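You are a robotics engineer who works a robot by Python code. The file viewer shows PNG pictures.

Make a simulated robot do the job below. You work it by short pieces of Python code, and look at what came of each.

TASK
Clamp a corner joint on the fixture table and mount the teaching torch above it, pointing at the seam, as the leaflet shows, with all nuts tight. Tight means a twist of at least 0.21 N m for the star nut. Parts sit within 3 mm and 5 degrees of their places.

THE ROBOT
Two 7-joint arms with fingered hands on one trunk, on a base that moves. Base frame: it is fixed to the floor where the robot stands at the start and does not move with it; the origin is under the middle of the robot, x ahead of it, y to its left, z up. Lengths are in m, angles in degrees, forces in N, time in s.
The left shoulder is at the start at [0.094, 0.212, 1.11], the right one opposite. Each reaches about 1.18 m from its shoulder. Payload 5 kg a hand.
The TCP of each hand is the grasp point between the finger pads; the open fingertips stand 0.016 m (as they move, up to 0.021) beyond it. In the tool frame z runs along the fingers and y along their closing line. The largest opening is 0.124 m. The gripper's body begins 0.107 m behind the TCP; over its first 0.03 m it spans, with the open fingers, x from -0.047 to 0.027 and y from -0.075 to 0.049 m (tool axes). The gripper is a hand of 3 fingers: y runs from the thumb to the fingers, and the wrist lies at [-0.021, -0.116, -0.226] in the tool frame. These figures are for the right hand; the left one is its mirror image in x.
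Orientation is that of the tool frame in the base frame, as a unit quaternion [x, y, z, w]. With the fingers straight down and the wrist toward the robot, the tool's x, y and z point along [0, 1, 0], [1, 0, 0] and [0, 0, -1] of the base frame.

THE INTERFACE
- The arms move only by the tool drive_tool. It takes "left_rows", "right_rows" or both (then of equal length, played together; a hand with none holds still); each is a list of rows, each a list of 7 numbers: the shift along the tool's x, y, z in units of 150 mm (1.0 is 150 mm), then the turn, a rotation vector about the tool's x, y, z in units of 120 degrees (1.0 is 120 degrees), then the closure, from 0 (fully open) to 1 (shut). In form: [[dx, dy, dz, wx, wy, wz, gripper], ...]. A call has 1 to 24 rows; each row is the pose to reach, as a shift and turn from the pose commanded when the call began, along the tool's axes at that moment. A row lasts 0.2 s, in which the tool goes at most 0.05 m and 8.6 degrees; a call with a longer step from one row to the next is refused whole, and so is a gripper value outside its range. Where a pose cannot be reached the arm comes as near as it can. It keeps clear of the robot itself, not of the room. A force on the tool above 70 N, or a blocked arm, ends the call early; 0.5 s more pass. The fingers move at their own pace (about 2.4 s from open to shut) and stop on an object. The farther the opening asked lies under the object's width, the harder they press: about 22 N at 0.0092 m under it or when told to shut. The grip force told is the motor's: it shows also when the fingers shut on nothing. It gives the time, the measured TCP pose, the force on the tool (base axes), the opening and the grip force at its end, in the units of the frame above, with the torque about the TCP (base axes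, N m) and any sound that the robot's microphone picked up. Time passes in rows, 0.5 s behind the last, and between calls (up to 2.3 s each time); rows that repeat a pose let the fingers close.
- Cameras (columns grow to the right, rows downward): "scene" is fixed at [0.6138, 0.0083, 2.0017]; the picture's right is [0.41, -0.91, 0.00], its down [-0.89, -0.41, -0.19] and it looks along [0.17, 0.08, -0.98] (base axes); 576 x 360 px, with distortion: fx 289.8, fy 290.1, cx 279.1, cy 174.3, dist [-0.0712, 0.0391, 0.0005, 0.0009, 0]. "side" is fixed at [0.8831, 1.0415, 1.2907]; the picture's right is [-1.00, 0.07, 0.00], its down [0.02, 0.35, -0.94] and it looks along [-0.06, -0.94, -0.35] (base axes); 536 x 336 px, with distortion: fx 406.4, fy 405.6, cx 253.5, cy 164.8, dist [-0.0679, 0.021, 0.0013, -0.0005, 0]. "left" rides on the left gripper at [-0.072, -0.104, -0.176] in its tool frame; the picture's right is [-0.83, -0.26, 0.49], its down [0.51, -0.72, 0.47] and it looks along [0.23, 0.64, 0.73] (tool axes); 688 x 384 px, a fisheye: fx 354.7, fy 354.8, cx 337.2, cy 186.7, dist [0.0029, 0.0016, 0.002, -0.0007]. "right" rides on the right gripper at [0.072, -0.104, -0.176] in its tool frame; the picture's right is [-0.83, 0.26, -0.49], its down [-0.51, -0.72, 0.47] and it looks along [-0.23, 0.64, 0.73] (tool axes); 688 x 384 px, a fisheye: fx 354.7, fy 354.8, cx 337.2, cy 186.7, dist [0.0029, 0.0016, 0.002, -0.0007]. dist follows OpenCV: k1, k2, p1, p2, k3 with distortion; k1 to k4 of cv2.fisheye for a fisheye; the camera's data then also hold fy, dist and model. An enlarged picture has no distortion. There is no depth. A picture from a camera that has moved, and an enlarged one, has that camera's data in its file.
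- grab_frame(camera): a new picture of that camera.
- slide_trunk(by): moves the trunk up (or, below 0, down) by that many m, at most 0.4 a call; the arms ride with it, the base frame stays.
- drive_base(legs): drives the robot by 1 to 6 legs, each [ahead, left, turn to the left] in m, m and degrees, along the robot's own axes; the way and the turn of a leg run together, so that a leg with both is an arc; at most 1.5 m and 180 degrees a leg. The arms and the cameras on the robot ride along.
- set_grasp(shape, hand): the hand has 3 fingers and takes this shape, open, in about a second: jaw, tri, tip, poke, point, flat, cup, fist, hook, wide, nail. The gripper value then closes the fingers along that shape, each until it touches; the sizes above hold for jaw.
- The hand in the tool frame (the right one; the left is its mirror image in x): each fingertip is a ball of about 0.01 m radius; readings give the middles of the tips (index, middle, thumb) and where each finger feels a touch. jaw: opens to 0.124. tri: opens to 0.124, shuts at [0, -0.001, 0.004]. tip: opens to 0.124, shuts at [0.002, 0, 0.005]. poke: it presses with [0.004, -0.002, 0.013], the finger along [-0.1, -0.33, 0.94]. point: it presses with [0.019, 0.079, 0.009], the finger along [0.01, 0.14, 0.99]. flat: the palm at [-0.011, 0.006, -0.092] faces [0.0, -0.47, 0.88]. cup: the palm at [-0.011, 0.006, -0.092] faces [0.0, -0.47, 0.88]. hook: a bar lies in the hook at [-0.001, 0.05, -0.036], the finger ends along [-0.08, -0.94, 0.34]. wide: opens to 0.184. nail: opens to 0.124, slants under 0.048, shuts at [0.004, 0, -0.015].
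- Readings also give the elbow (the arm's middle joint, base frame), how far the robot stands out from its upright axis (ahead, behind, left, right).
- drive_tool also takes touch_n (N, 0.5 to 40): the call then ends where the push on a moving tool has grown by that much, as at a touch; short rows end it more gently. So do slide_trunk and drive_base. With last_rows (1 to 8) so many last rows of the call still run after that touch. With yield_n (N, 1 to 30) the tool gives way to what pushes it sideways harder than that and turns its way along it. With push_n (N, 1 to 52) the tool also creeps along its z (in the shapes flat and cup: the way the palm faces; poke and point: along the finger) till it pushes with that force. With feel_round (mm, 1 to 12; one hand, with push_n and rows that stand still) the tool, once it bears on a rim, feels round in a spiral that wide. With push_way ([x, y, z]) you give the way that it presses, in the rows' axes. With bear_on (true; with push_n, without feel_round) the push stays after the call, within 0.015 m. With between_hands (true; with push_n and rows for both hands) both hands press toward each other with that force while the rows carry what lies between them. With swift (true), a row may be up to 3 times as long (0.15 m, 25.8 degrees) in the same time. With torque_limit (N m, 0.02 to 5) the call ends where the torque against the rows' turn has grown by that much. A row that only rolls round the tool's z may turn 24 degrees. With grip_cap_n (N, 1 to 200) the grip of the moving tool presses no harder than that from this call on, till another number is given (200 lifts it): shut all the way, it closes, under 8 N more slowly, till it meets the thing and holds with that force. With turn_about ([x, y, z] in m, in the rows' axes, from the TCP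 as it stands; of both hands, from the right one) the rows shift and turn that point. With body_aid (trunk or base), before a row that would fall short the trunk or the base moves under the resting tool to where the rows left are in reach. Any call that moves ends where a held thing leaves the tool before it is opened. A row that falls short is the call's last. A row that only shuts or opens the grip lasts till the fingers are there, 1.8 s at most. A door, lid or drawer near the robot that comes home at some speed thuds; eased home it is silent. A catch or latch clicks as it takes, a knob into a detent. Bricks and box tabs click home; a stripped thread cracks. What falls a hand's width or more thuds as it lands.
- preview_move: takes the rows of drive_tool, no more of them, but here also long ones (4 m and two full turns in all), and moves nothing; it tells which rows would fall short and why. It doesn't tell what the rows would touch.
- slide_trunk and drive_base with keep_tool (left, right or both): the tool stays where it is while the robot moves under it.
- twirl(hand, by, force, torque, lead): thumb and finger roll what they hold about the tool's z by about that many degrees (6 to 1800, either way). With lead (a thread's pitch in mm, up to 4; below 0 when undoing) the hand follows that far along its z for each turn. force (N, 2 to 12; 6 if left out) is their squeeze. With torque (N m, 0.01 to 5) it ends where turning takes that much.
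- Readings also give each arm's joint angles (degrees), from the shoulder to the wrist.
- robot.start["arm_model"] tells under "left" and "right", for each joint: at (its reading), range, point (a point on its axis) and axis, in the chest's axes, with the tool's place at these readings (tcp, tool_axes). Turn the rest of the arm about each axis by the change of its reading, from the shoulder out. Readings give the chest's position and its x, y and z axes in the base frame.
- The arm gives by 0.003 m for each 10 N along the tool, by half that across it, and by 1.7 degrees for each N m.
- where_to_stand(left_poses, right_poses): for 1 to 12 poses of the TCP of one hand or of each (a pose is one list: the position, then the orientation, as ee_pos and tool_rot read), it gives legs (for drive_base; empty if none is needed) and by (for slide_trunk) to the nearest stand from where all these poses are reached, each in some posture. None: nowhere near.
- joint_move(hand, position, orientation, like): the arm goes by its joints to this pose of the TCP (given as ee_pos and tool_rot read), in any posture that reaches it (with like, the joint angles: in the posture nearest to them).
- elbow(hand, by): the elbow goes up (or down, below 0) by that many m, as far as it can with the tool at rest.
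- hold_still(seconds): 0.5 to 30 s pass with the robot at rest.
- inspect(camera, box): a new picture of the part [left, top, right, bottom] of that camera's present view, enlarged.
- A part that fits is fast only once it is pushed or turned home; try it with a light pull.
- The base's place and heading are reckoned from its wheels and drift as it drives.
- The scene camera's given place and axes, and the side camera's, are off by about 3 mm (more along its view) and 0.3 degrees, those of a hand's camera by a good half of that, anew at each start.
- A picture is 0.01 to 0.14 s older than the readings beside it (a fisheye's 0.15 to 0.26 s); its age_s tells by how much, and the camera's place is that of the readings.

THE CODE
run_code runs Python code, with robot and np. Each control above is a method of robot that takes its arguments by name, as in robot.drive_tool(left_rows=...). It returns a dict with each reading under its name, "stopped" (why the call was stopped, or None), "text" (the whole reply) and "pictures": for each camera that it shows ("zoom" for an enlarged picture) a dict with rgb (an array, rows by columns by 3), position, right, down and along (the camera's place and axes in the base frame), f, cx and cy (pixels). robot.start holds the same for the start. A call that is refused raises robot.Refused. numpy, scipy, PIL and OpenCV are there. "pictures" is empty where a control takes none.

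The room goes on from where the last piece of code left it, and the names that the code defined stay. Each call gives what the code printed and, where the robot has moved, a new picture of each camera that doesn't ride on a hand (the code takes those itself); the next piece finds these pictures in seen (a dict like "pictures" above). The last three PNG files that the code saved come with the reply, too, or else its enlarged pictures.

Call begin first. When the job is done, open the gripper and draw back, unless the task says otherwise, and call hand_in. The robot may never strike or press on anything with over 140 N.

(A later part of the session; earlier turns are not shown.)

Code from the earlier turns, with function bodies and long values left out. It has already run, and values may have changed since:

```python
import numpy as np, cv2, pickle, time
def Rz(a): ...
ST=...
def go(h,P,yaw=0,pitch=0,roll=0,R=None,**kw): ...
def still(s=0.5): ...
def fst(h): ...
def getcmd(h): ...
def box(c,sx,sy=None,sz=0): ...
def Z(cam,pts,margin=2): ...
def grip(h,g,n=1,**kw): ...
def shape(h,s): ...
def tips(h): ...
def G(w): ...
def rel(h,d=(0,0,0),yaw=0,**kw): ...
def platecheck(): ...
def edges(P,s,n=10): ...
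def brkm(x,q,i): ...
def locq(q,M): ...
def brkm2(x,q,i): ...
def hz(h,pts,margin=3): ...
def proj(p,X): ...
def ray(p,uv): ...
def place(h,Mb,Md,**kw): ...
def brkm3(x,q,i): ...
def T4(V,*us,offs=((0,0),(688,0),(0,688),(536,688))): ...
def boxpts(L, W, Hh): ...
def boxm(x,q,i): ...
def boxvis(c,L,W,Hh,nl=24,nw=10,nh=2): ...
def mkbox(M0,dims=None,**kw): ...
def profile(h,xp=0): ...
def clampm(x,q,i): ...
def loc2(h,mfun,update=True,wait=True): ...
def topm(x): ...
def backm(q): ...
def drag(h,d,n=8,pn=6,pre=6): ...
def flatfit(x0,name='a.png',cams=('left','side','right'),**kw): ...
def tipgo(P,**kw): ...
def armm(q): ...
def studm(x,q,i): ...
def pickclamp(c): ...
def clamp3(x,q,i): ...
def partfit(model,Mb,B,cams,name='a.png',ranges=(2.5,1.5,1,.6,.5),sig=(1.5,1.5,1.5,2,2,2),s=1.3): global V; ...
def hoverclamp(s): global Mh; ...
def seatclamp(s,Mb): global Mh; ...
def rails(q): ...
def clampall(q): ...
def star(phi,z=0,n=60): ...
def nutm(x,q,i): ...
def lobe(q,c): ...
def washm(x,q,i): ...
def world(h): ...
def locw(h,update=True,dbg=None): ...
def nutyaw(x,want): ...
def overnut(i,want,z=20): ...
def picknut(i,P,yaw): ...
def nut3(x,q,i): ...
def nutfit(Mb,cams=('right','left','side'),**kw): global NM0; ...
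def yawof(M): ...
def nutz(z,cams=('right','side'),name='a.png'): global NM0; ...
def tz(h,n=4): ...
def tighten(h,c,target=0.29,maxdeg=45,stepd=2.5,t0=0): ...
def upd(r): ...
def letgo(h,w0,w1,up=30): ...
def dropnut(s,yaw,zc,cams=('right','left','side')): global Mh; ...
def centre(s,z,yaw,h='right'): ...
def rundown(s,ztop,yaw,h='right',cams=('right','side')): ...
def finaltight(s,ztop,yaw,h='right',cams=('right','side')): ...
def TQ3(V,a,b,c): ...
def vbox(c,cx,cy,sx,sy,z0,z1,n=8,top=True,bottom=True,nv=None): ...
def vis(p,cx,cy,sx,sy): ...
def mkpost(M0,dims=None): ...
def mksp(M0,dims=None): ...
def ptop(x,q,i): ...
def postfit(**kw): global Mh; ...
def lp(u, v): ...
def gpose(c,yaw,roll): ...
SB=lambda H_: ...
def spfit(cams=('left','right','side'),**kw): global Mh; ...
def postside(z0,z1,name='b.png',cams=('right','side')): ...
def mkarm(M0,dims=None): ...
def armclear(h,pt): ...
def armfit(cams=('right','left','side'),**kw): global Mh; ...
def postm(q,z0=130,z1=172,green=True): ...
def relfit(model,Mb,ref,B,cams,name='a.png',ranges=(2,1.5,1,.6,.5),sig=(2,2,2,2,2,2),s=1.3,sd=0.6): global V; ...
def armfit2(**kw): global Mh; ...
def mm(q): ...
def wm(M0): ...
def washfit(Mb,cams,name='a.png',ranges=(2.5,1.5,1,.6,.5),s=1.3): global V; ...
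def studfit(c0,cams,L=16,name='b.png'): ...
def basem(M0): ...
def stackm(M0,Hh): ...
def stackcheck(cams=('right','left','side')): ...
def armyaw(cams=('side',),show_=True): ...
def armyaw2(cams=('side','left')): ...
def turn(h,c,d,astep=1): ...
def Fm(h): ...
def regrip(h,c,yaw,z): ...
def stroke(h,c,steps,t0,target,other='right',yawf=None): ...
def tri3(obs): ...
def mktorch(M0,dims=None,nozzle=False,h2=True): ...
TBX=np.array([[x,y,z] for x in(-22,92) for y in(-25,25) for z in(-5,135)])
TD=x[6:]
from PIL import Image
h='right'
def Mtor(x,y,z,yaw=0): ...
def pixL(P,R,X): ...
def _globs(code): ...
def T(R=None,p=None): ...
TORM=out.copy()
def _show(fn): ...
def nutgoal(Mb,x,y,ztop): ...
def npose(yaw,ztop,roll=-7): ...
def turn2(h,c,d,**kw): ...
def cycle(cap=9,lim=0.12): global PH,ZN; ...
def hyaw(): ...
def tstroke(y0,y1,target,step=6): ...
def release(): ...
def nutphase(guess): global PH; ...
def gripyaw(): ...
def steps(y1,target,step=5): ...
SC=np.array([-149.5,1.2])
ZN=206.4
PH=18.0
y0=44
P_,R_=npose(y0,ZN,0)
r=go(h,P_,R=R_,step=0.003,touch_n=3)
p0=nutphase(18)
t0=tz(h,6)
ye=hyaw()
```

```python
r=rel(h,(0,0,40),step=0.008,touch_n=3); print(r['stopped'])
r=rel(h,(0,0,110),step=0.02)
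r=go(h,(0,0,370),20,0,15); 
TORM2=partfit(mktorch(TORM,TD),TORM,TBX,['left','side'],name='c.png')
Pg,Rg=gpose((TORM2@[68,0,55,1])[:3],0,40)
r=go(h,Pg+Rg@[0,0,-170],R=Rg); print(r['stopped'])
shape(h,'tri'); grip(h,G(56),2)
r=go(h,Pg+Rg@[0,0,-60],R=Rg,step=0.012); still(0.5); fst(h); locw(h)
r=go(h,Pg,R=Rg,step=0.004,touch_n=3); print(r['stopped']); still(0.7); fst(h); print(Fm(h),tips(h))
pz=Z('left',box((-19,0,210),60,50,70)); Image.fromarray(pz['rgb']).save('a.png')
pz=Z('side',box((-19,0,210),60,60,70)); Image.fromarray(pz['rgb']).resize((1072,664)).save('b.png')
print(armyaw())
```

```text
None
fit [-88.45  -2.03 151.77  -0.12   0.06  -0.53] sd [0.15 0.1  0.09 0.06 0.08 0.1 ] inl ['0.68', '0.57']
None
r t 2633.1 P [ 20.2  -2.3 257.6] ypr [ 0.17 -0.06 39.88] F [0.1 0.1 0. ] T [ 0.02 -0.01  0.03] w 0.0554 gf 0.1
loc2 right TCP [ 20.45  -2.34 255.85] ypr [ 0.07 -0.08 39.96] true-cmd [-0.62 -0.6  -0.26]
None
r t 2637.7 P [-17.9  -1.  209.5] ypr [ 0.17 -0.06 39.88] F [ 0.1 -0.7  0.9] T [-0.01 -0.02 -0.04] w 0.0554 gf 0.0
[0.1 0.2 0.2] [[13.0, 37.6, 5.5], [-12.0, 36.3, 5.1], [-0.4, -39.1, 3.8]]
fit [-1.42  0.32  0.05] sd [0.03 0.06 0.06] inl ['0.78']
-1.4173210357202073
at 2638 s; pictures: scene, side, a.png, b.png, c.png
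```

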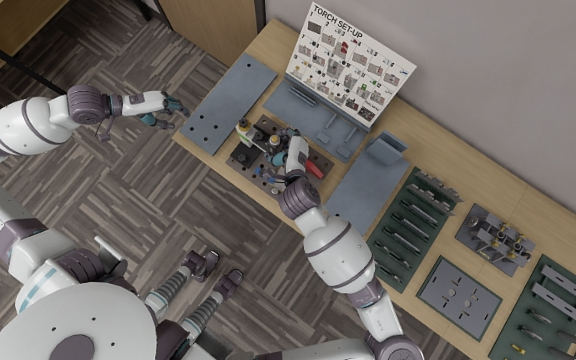

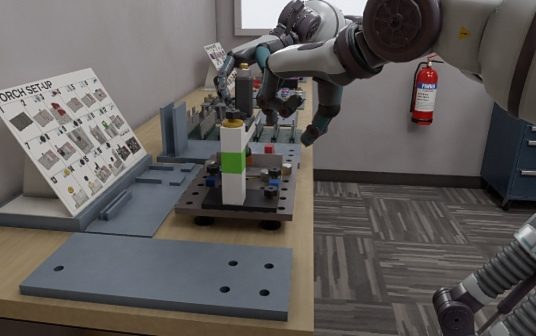

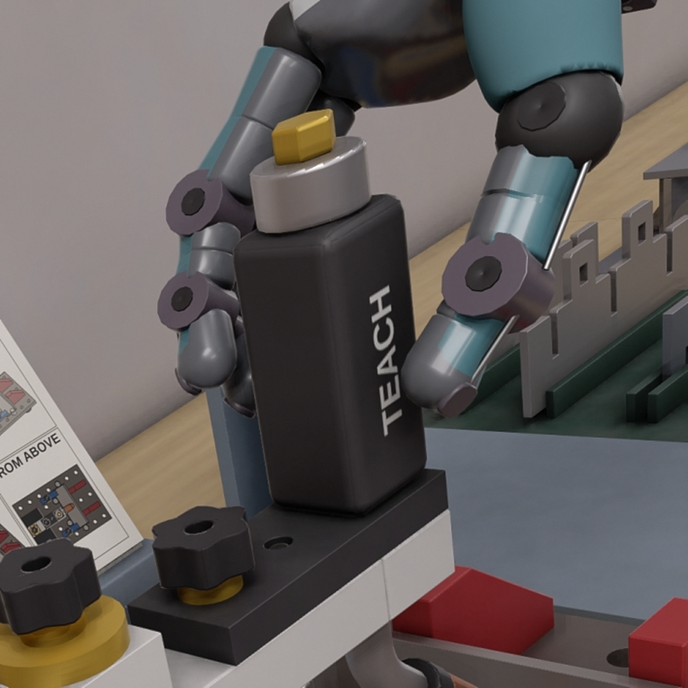

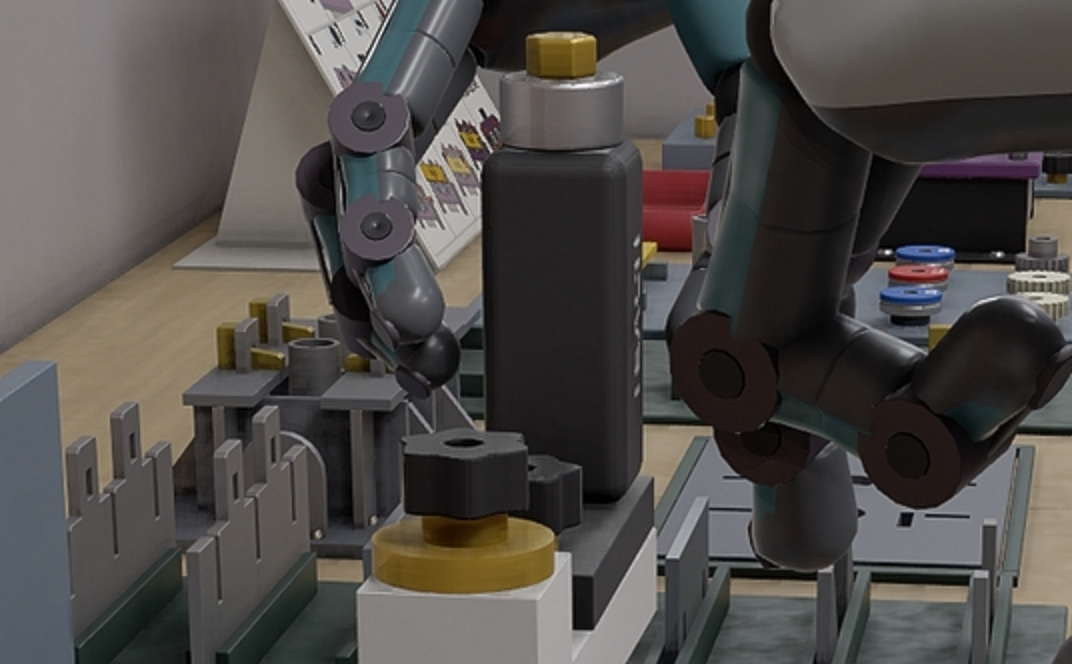

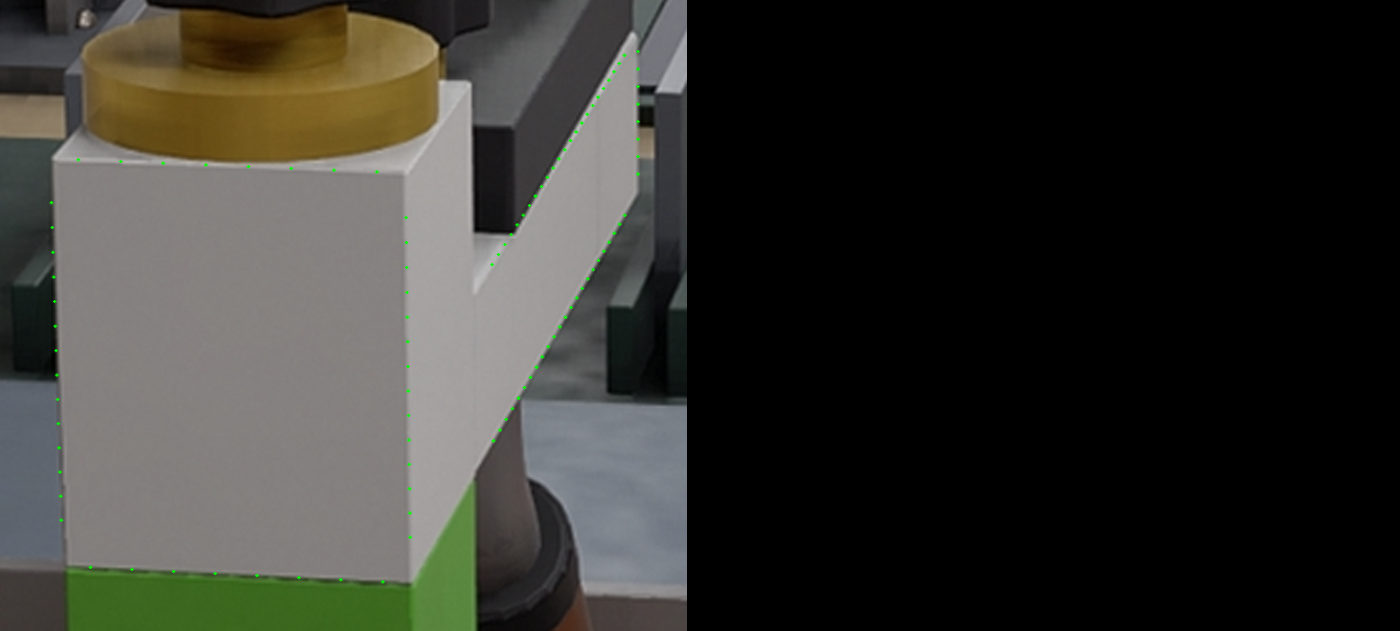

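```python
import io, contextlib
def ay():
    with contextlib.redirect_stdout(io.StringIO()): return armyaw()
r=rel(h,(0,7,0),step=0.001,touch_n=2.5); print(r['stopped']); still(0.7); print(Fm(h),round(ay(),2))
tot=7
for k in range(24):
    rel(h,(0,0.5,0),step=0.0003); tot+=0.5; still(0.8); f=Fm(h); a=ay(); print(tot,f,round(a,2))
    if a>-0.4 or abs(f[1])>8: break
```

```text
None
[-0.1  0.1 -0.1] -1.42
7.5 [-0.1  0.1 -0.2] -1.42
8.0 [ 0.1 -0.2  0.1] -1.29
8.5 [ 0.1 -0.3 -0.1] -1.24
9.0 [-0.3 -0.7  0. ] -1.26
9.5 [ 0.  -0.4  0.2] -1.24
10.0 [-0.1 -1.1 -0.2] -1.13
10.5 [ 0.2 -1.1 -0.1] -1.02
11.0 [ 0.3 -1.6  0.4] -1.0
11.5 [-0.2 -2.   0.1] -0.93
12.0 [ 0.2 -2.9  0.1] -0.8
12.5 [ 0.1 -2.8  0.7] -0.72
13.0 [ 0.7 -4.1 -0.2] -0.54
13.5 [ 0.6 -4.3 -0.4] -0.42
14.0 [ 0.5 -4.  -0.3] -0.32
at 2659 s; pictures: scene, side, c.png
```

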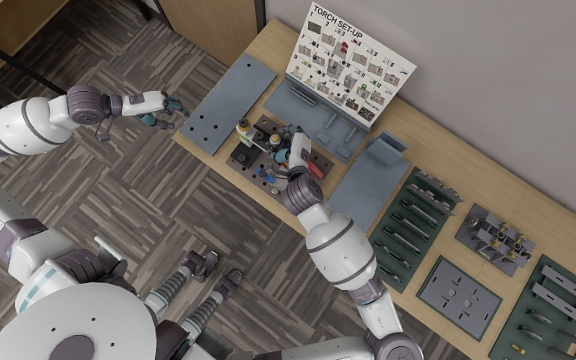

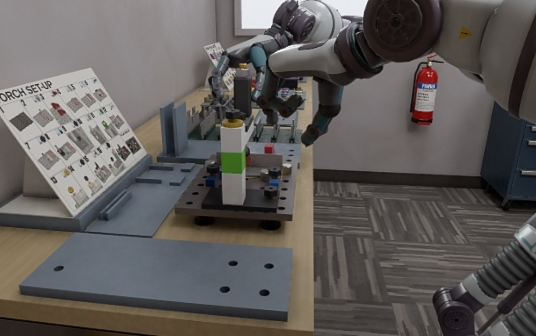

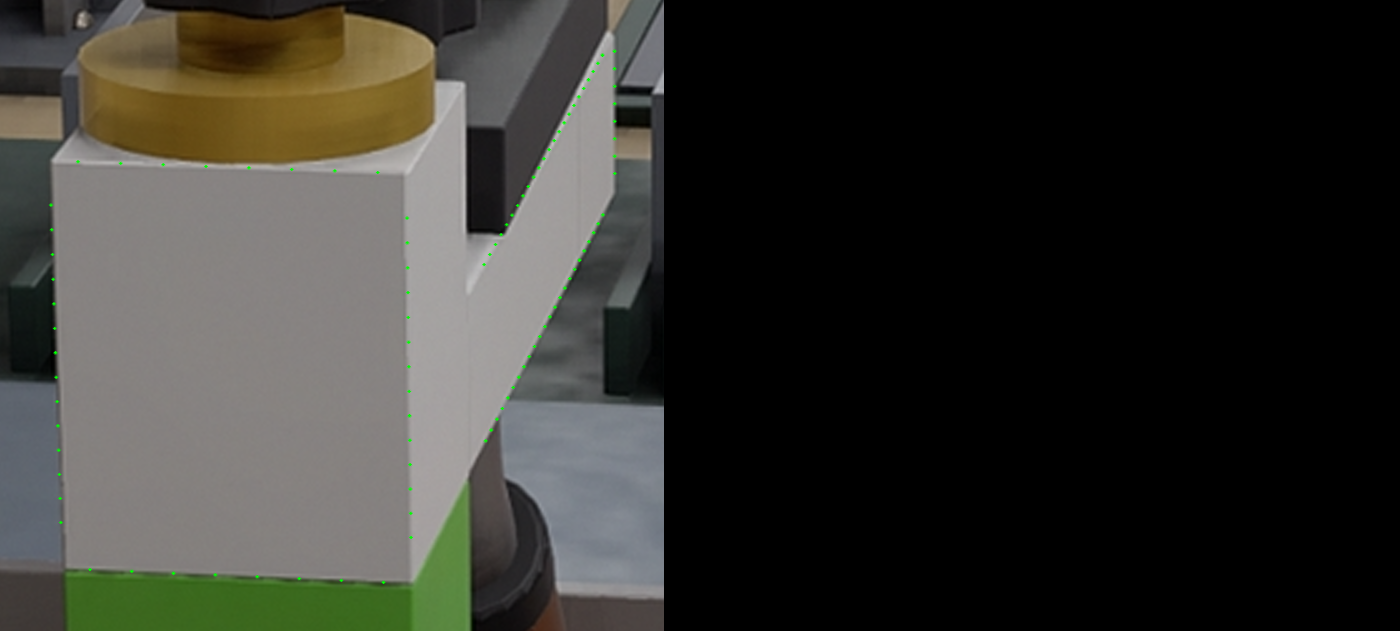

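```python
rel(h,(0,-10,0),step=0.001); still(1); print(Fm(h),round(ay(),2))
still(10); print(round(ay(),2))
locw('left')
TORM2=partfit(mktorch(TORM,TD),TORM,TBX,['left','side'],name='b.png')
print('tip',(TORM2@[142,0,-134,1])[:3],'body',(TORM2@[68,0,50,1])[:3])
```

```text
[-0.1 -0.1 -0.1] -0.49
-0.49
loc2 left TCP [-319.76 -119.57  224.59] ypr [-24.93  20.02 -15.1 ] true-cmd [ 0.14 -0.11 -0.24]
fit [-88.02  -0.86 151.44  -0.09   0.01   0.49] sd [0.13 0.09 0.08 0.07 0.08 0.09] inl ['0.70', '0.58']
tip [53.959   0.1471 17.4262] body [-20.0199  -0.2034 201.4343]
at 2673 s; pictures: scene, side, c.png, b.png
```

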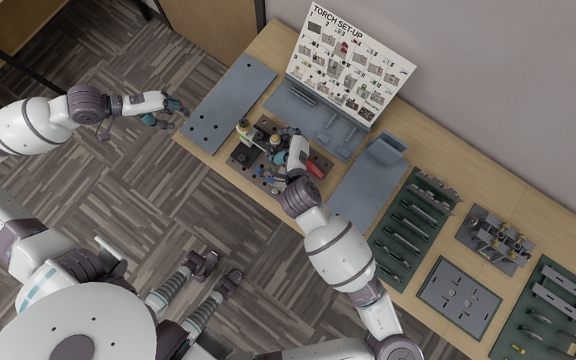

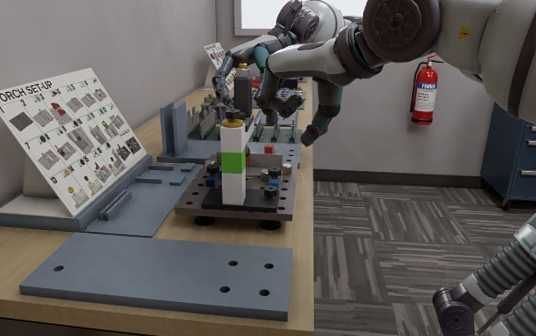

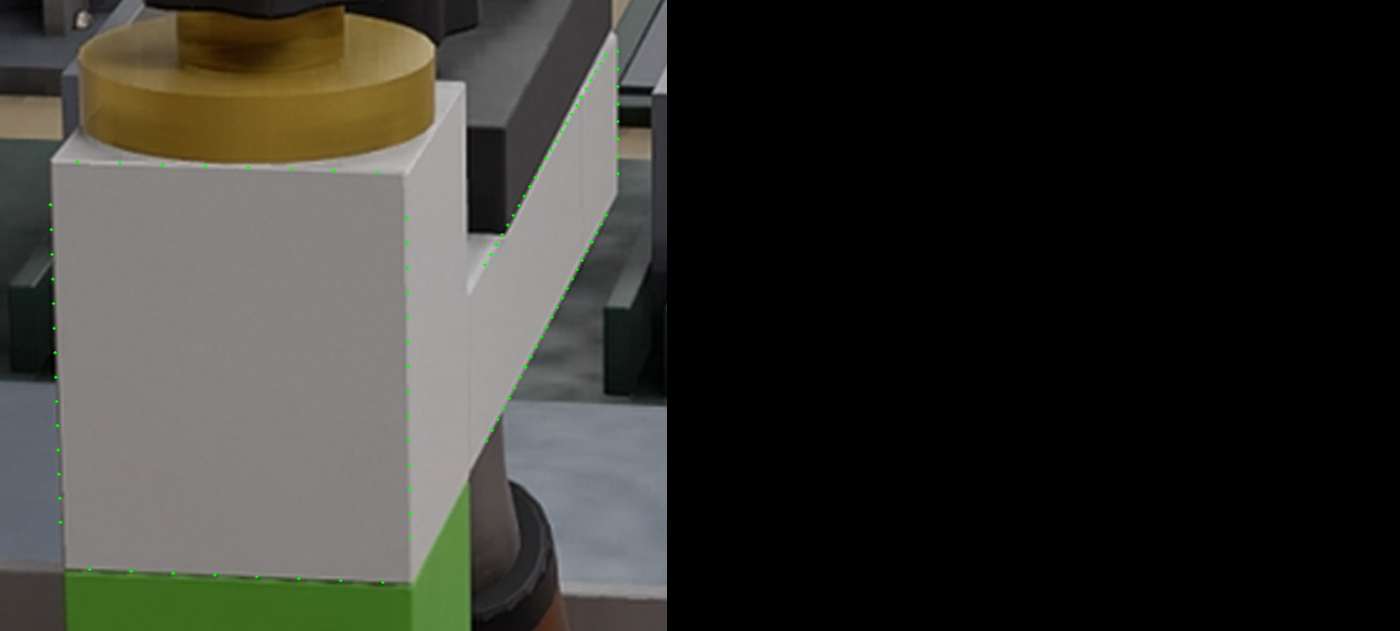

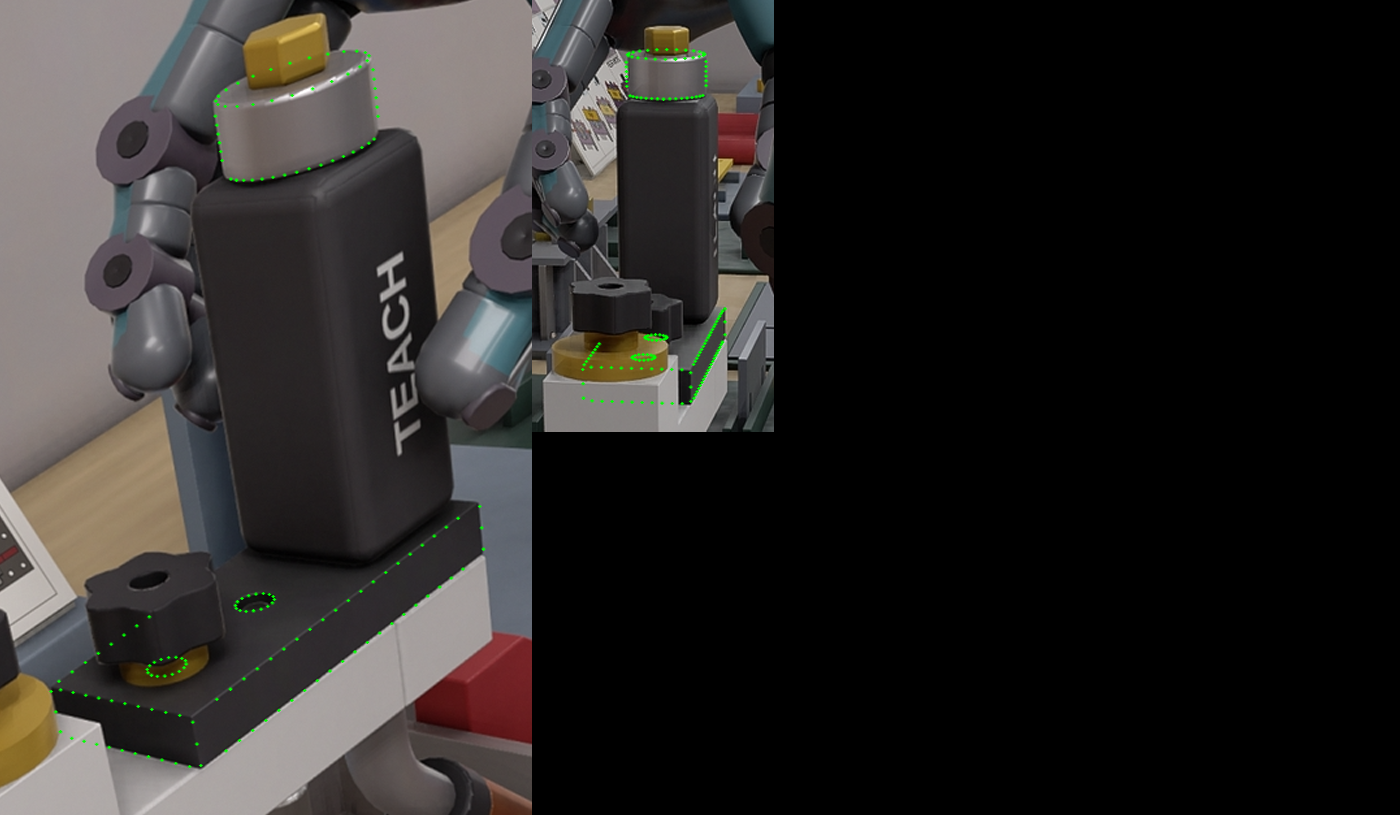

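```python
rel(h,(0,-2,0),step=0.002)
M_=getcmd(h)
r=go(h,M_[:3,3]+M_[:3,:3]@[0,0,-50],R=M_[:3,:3],step=0.005,touch_n=3); print(r['stopped'])
r=go(h,M_[:3,3]+M_[:3,:3]@[0,0,-170],R=M_[:3,:3],step=0.02); print(r['stopped'])
r=go(h,(260,-60,330),10,0,30); print(r['stopped']); still(0.7); fst(h)
locw('left'); locw(h)
print(platecheck()); print(round(ay(),2))
pz=Z('scene',box((0,0,60),190,140,100)); Image.fromarray(pz['rgb']).resize((1152,720)).save('a.png')
r=robot.grab_frame(camera='right'); Image.fromarray(r['pictures']['right']['rgb']).resize((1376,768)).save('b.png')
pz=Z('left',box((-20,0,110),170,110,150)); Image.fromarray(pz['rgb']).resize((1100,1100*pz['rgb'].shape[0]//pz['rgb'].shape[1])).save('c.png')
```

```text
None
None
None
r t 2680.7 P [258.5 -59.3 329.7] ypr [10.01 -0.26 29.92] F [-0.3  0.  -0.6] T [ 0.01 -0.01  0.  ] w 0.0556 gf 0.0
loc2 left TCP [-319.61 -119.59  224.41] ypr [-24.94  20.04 -15.11] true-cmd [ 0.14 -0.02 -0.18]
loc2 right TCP [259.19 -58.87 328.62] ypr [ 9.96 -0.18 29.9 ] true-cmd [-0.81  1.13 -1.38]
plate shift 12 [0.08 0.01] deg -0.025
None
-0.49
at 2682 s; pictures: scene, side, a.png, b.png, c.png
```

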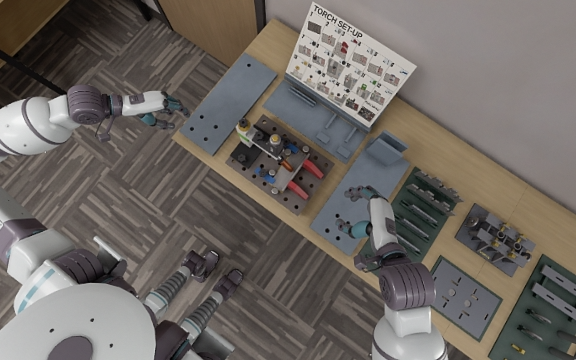

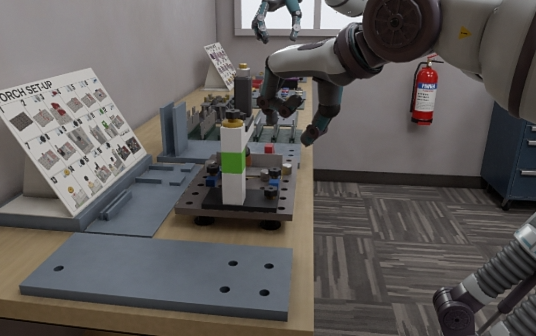

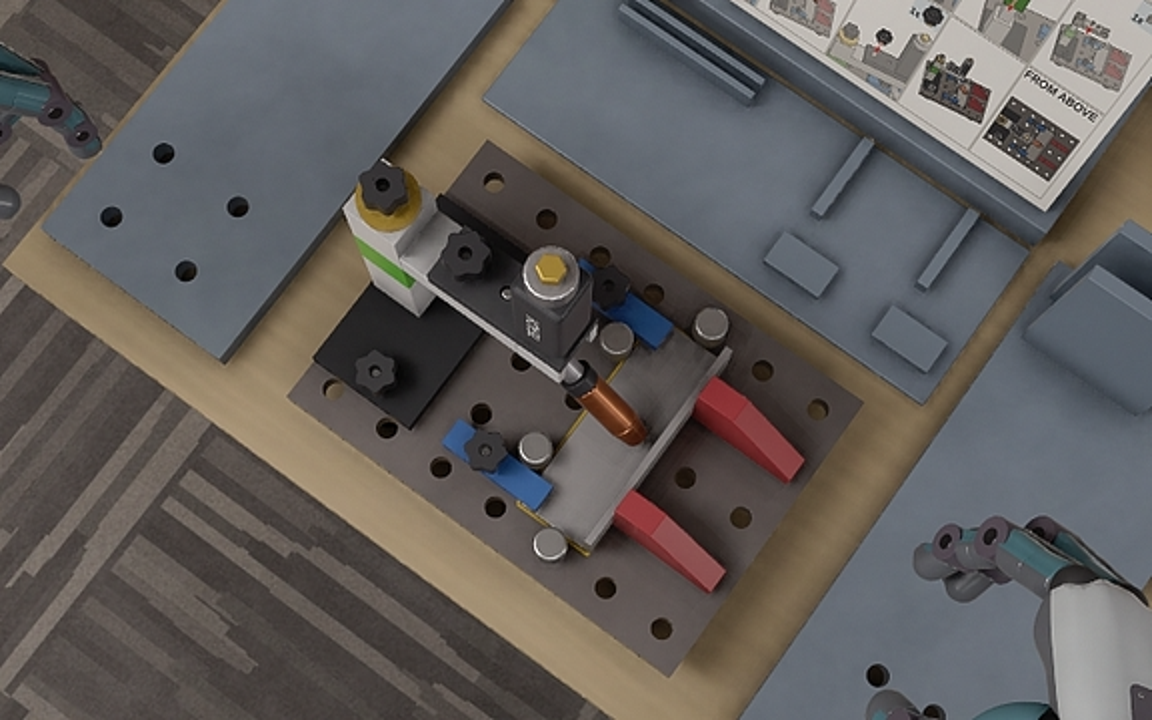

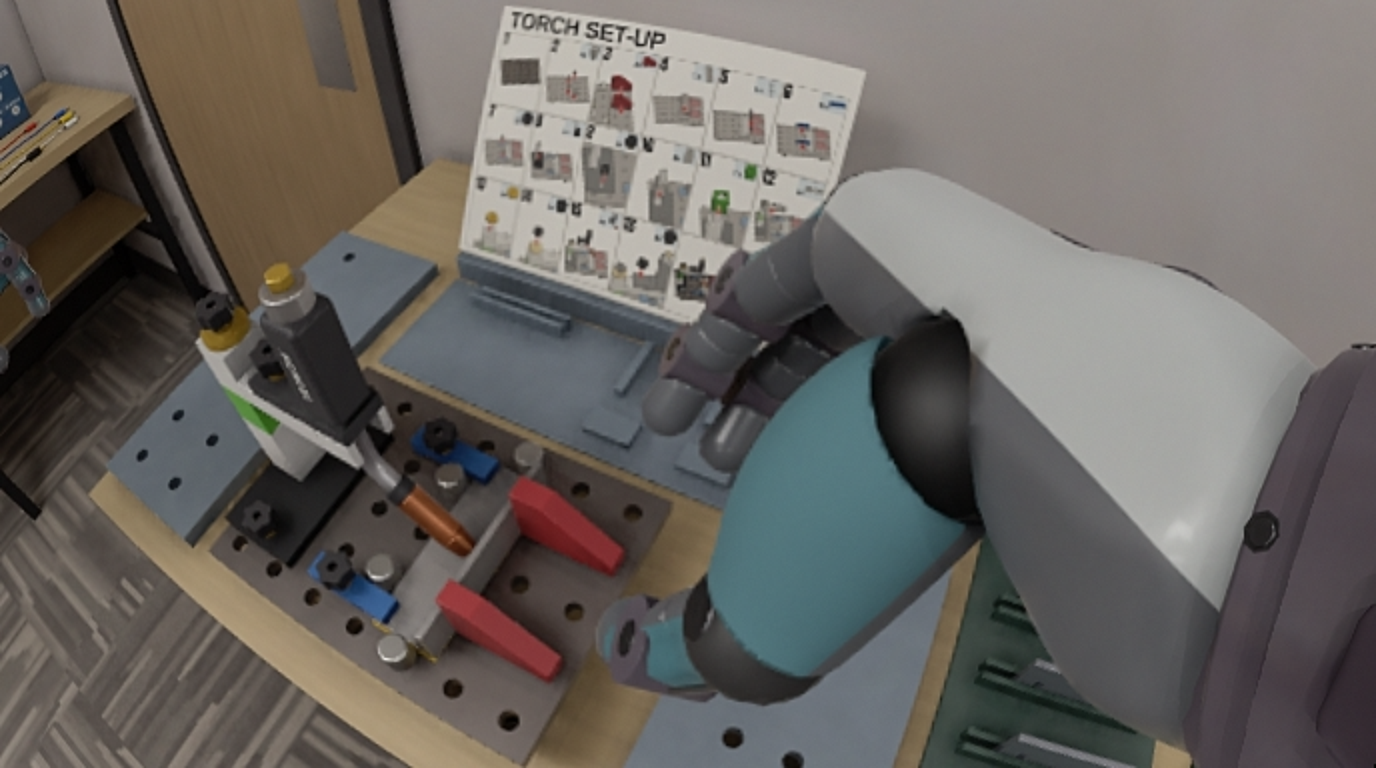

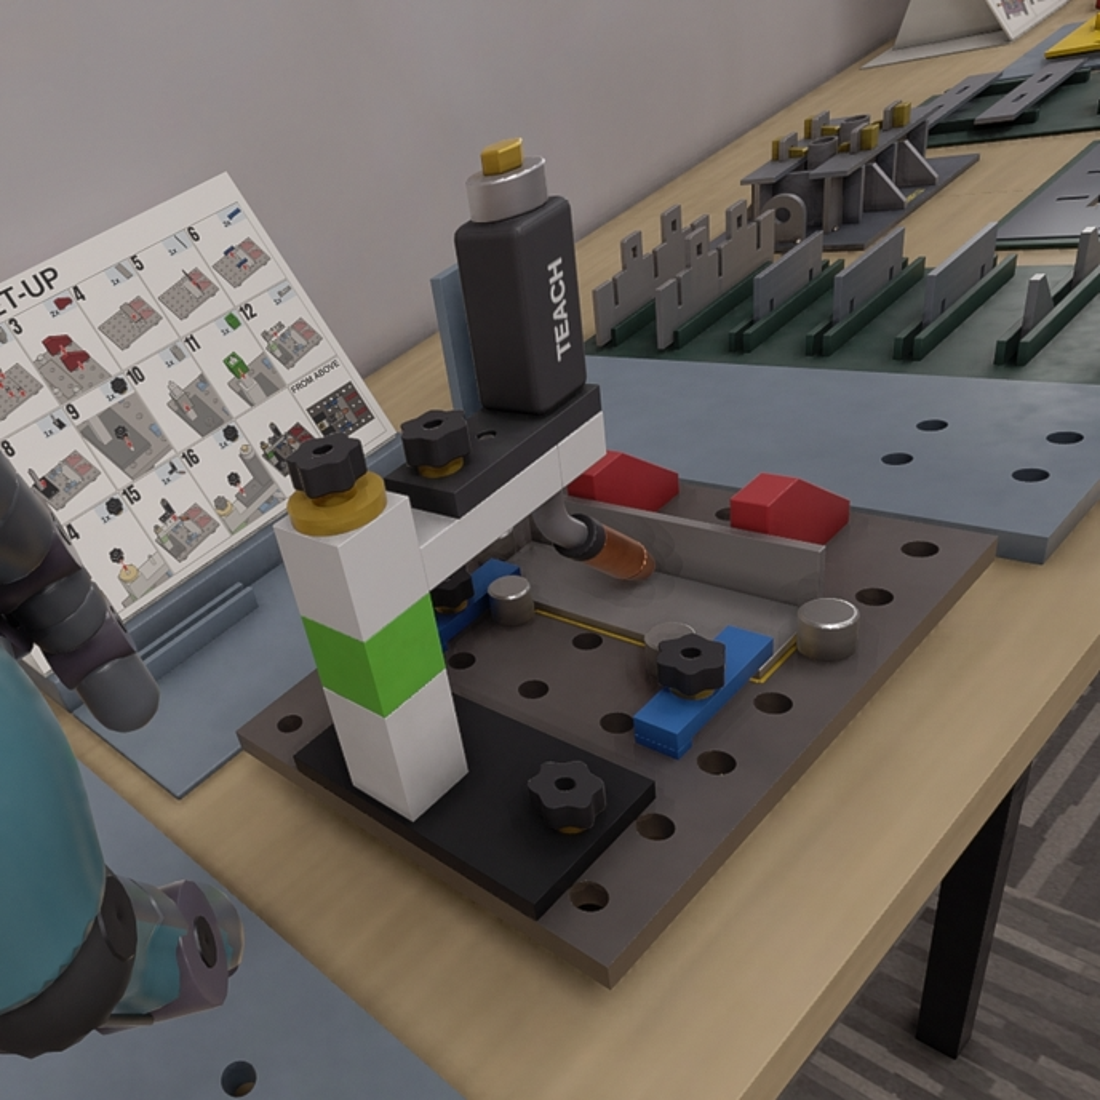

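```python
stackcheck()
TORM3=partfit(mktorch(TORM,TD),TORM,TBX,['left','side','right'],name='c.png')
print('tip',(TORM3@[142,0,-134,1])[:3])
pz=Z('right',box((40,0,25),90,115,40)); Image.fromarray(pz['rgb']).resize((1100,1100*pz['rgb'].shape[0]//pz['rgb'].shape[1])).save('a.png')
pz=Z('left',box((40,0,25),90,115,40)); Image.fromarray(pz['rgb']).resize((1100,1100*pz['rgb'].shape[0]//pz['rgb'].shape[1])).save('b.png')
r=robot.inspect(camera='scene',box=[335,92,387,130]); Image.fromarray(r['pictures']['zoom']['rgb']).resize((1152,int(1152*r['pictures']['zoom']['rgb'].shape[0]/r['pictures']['zoom']['rgb'].shape[1]))).save('d.png')
```

```text
fit [-149.67    0.6    -0.21   -0.08    0.1     0.14] sd [0.05 0.03 0.04 0.03 0.05 0.04] inl ['0.67', '0.62', '0.88']
fit [-149.82    0.67   11.77   -0.04   -0.04   -0.17] sd [0.04 0.03 0.04 0.05 0.08 0.07] inl ['0.80', '1.00', '0.34']
fit [-149.81    0.58   81.88   -0.03   -0.16   -0.41] sd [0.05 0.03 0.04 0.07 0.11 0.05] inl ['0.62', '1.00', '0.20']
fit [-150.09    0.11  127.52   -0.58   -0.29   -0.48] sd [0.06 0.05 0.04 0.07 0.04 0.03] inl ['0.32', '0.42', '0.34']
fit [-87.13  -0.57 150.9   -0.     0.09   0.44] sd [0.07 0.05 0.05 0.03 0.04 0.05] inl ['0.51', '0.51', '0.58']
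tip [54.6512  0.5057 16.6782]
at 2682 s; pictures: a.png, b.png, d.png
```

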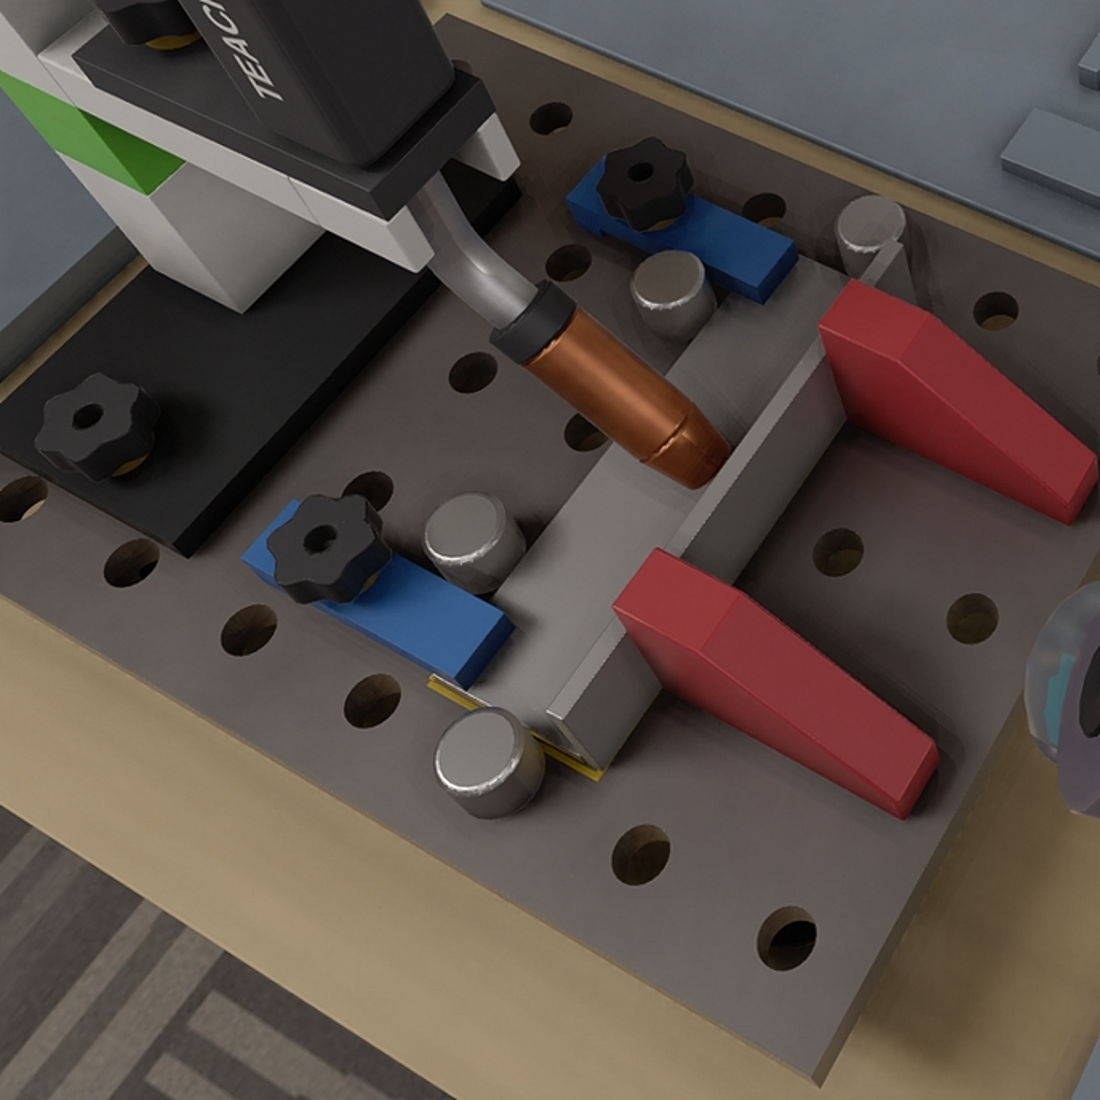

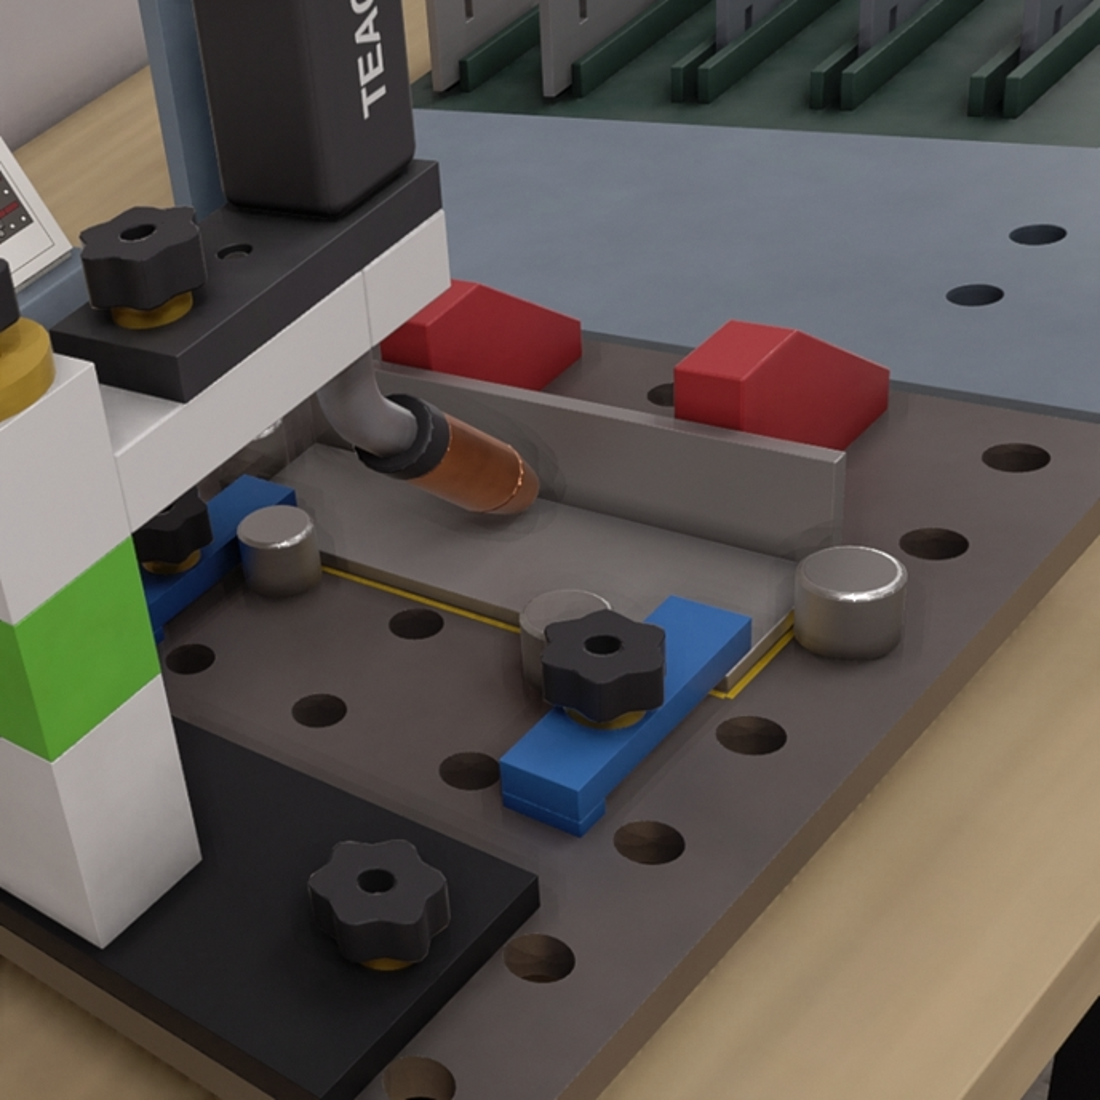

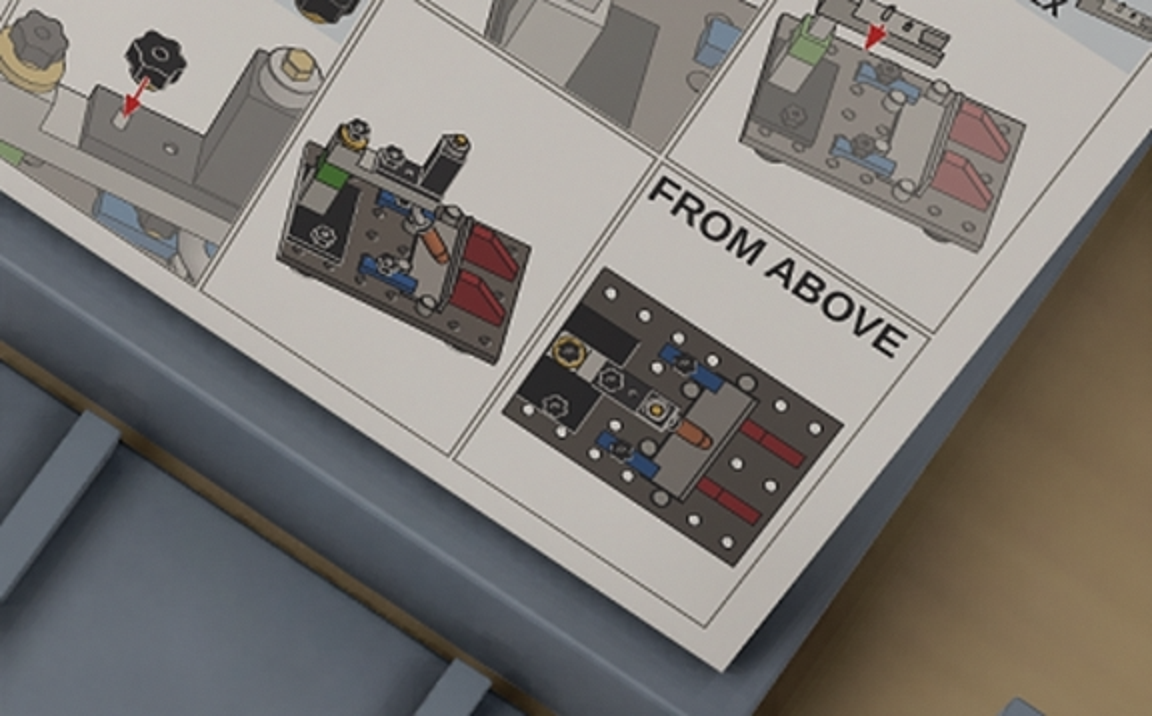

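```python
r=go('left',(-420,-90,330),-25,10,-15); print(r['stopped'])
r=go('right',(330,-120,380),10,0,25); print(r['stopped'])
grip('left',0,4); grip('right',0,4); still(3); fst('left'); fst('right')
print(platecheck()); print(round(ay(),2))
pz=Z('scene',box((30,60,60),380,260,100)); Image.fromarray(pz['rgb']).resize((1152,720)).save('a.png')
pz=Z('side',box((-30,0,120),170,130,160)); Image.fromarray(pz['rgb']).resize((1072,int(1072*pz['rgb'].shape[0]/pz['rgb'].shape[1]))).save('b.png')
```

```text
None
None
l t 2699.7 P [-419.1  -88.   330.2] ypr [-25.3   10.   -14.82] F [-0.  -0.5 -0.2] T [ 0.01 -0.02 -0.01] w 0.118 gf 0.1
r t 2699.7 P [ 330.4 -119.6  380.7] ypr [10.27  0.11 25.01] F [ 0.1 -0.3 -0.4] T [-0.    0.01 -0.01] w 0.1181 gf 0.1
plate shift 11 [ 0.08 -0.  ] deg -0.019
None
-0.5
at 2700 s; pictures: scene, side, c.png, a.png, b.png
```

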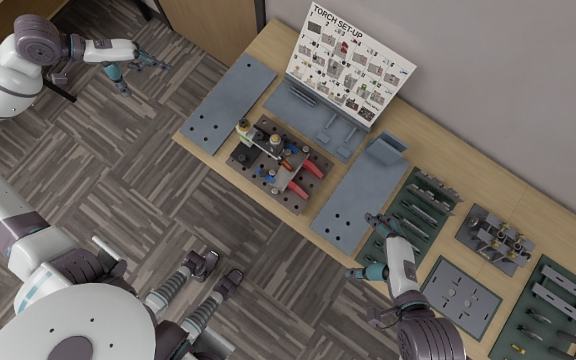

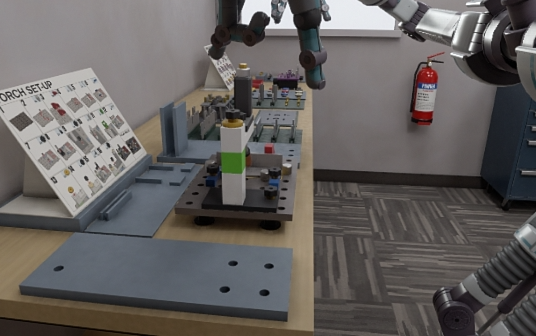

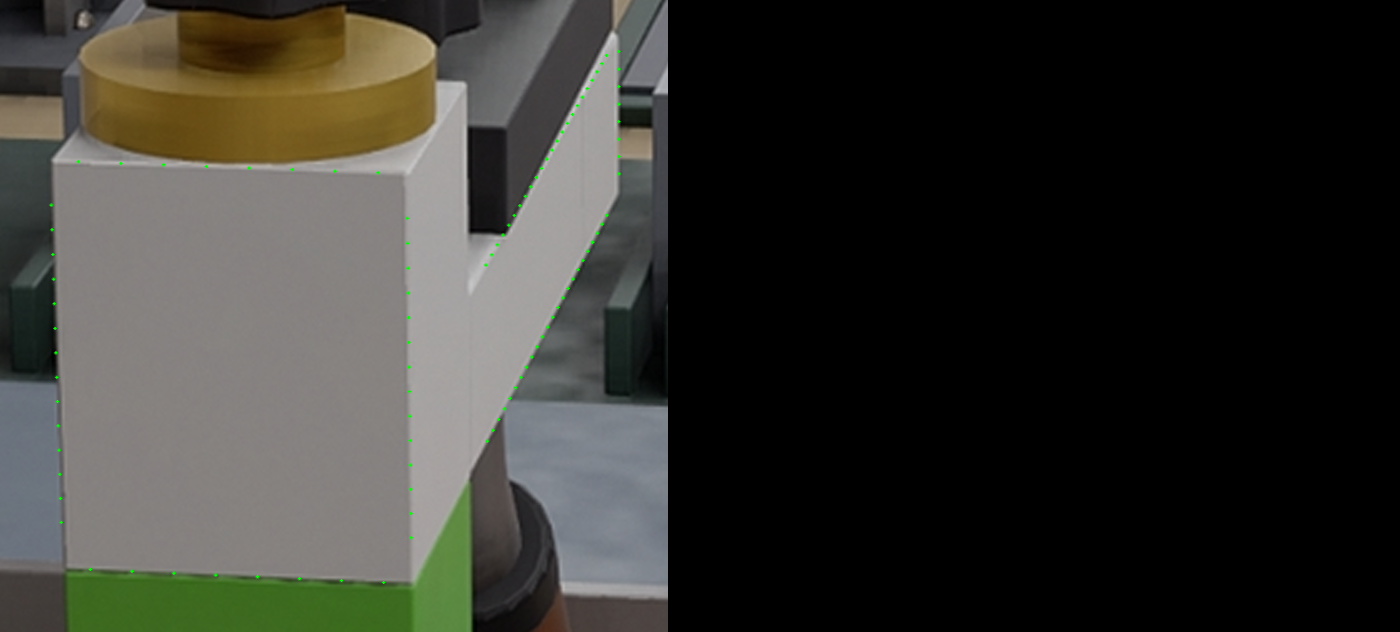

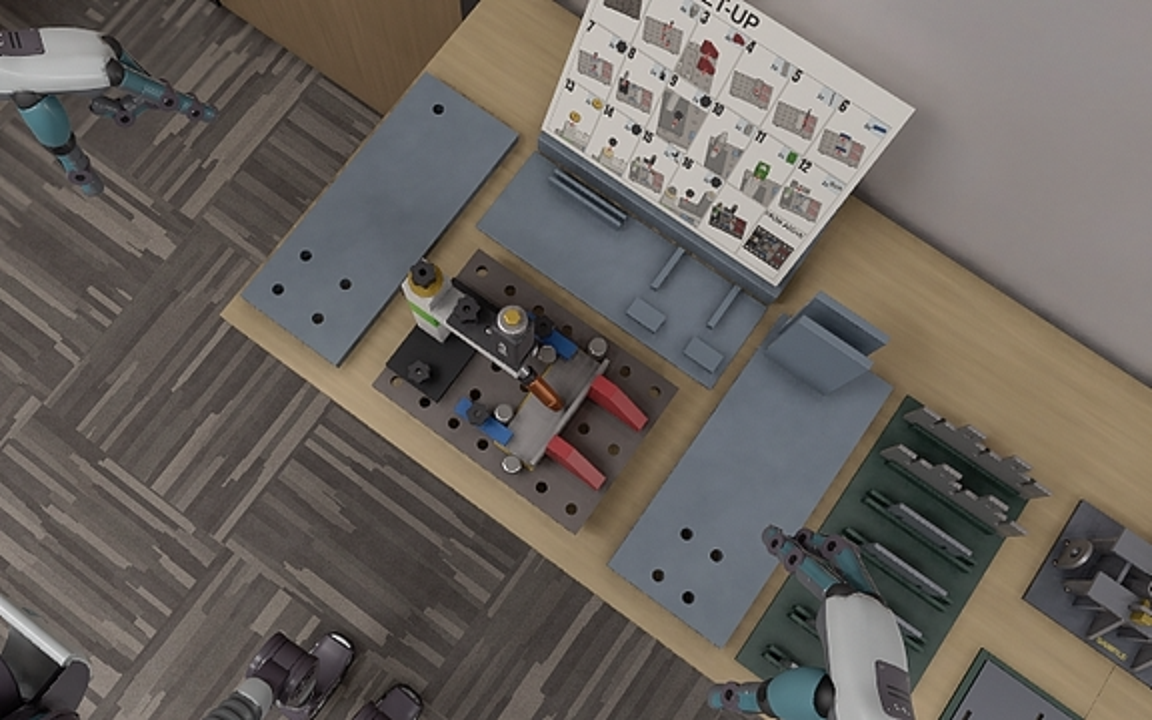

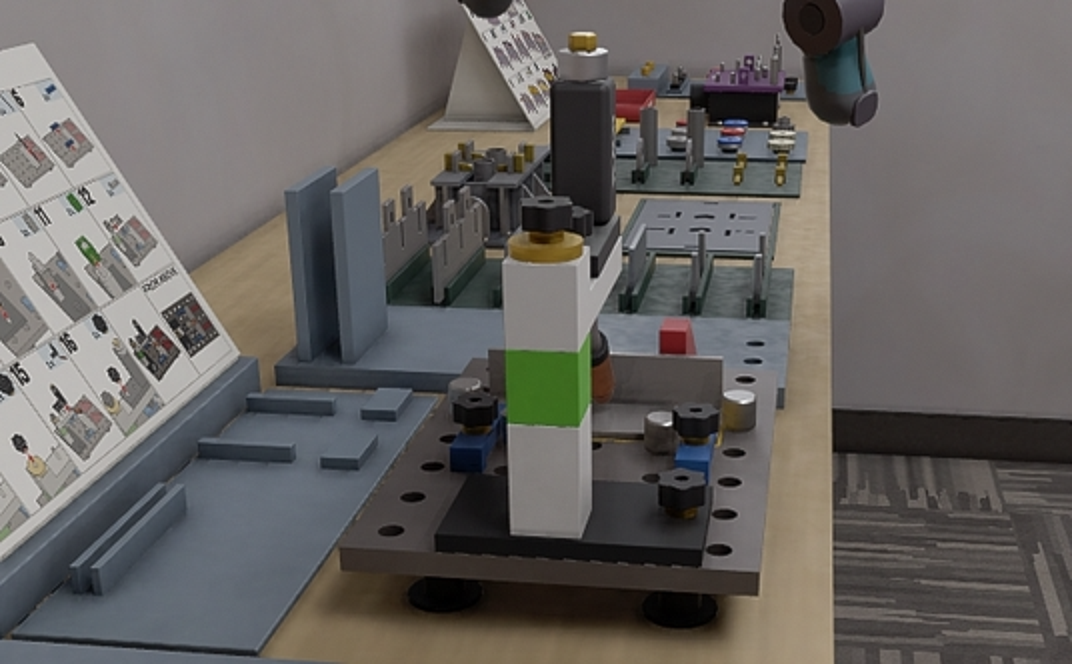

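Request:
hand_in()

```text
Handed in.
```

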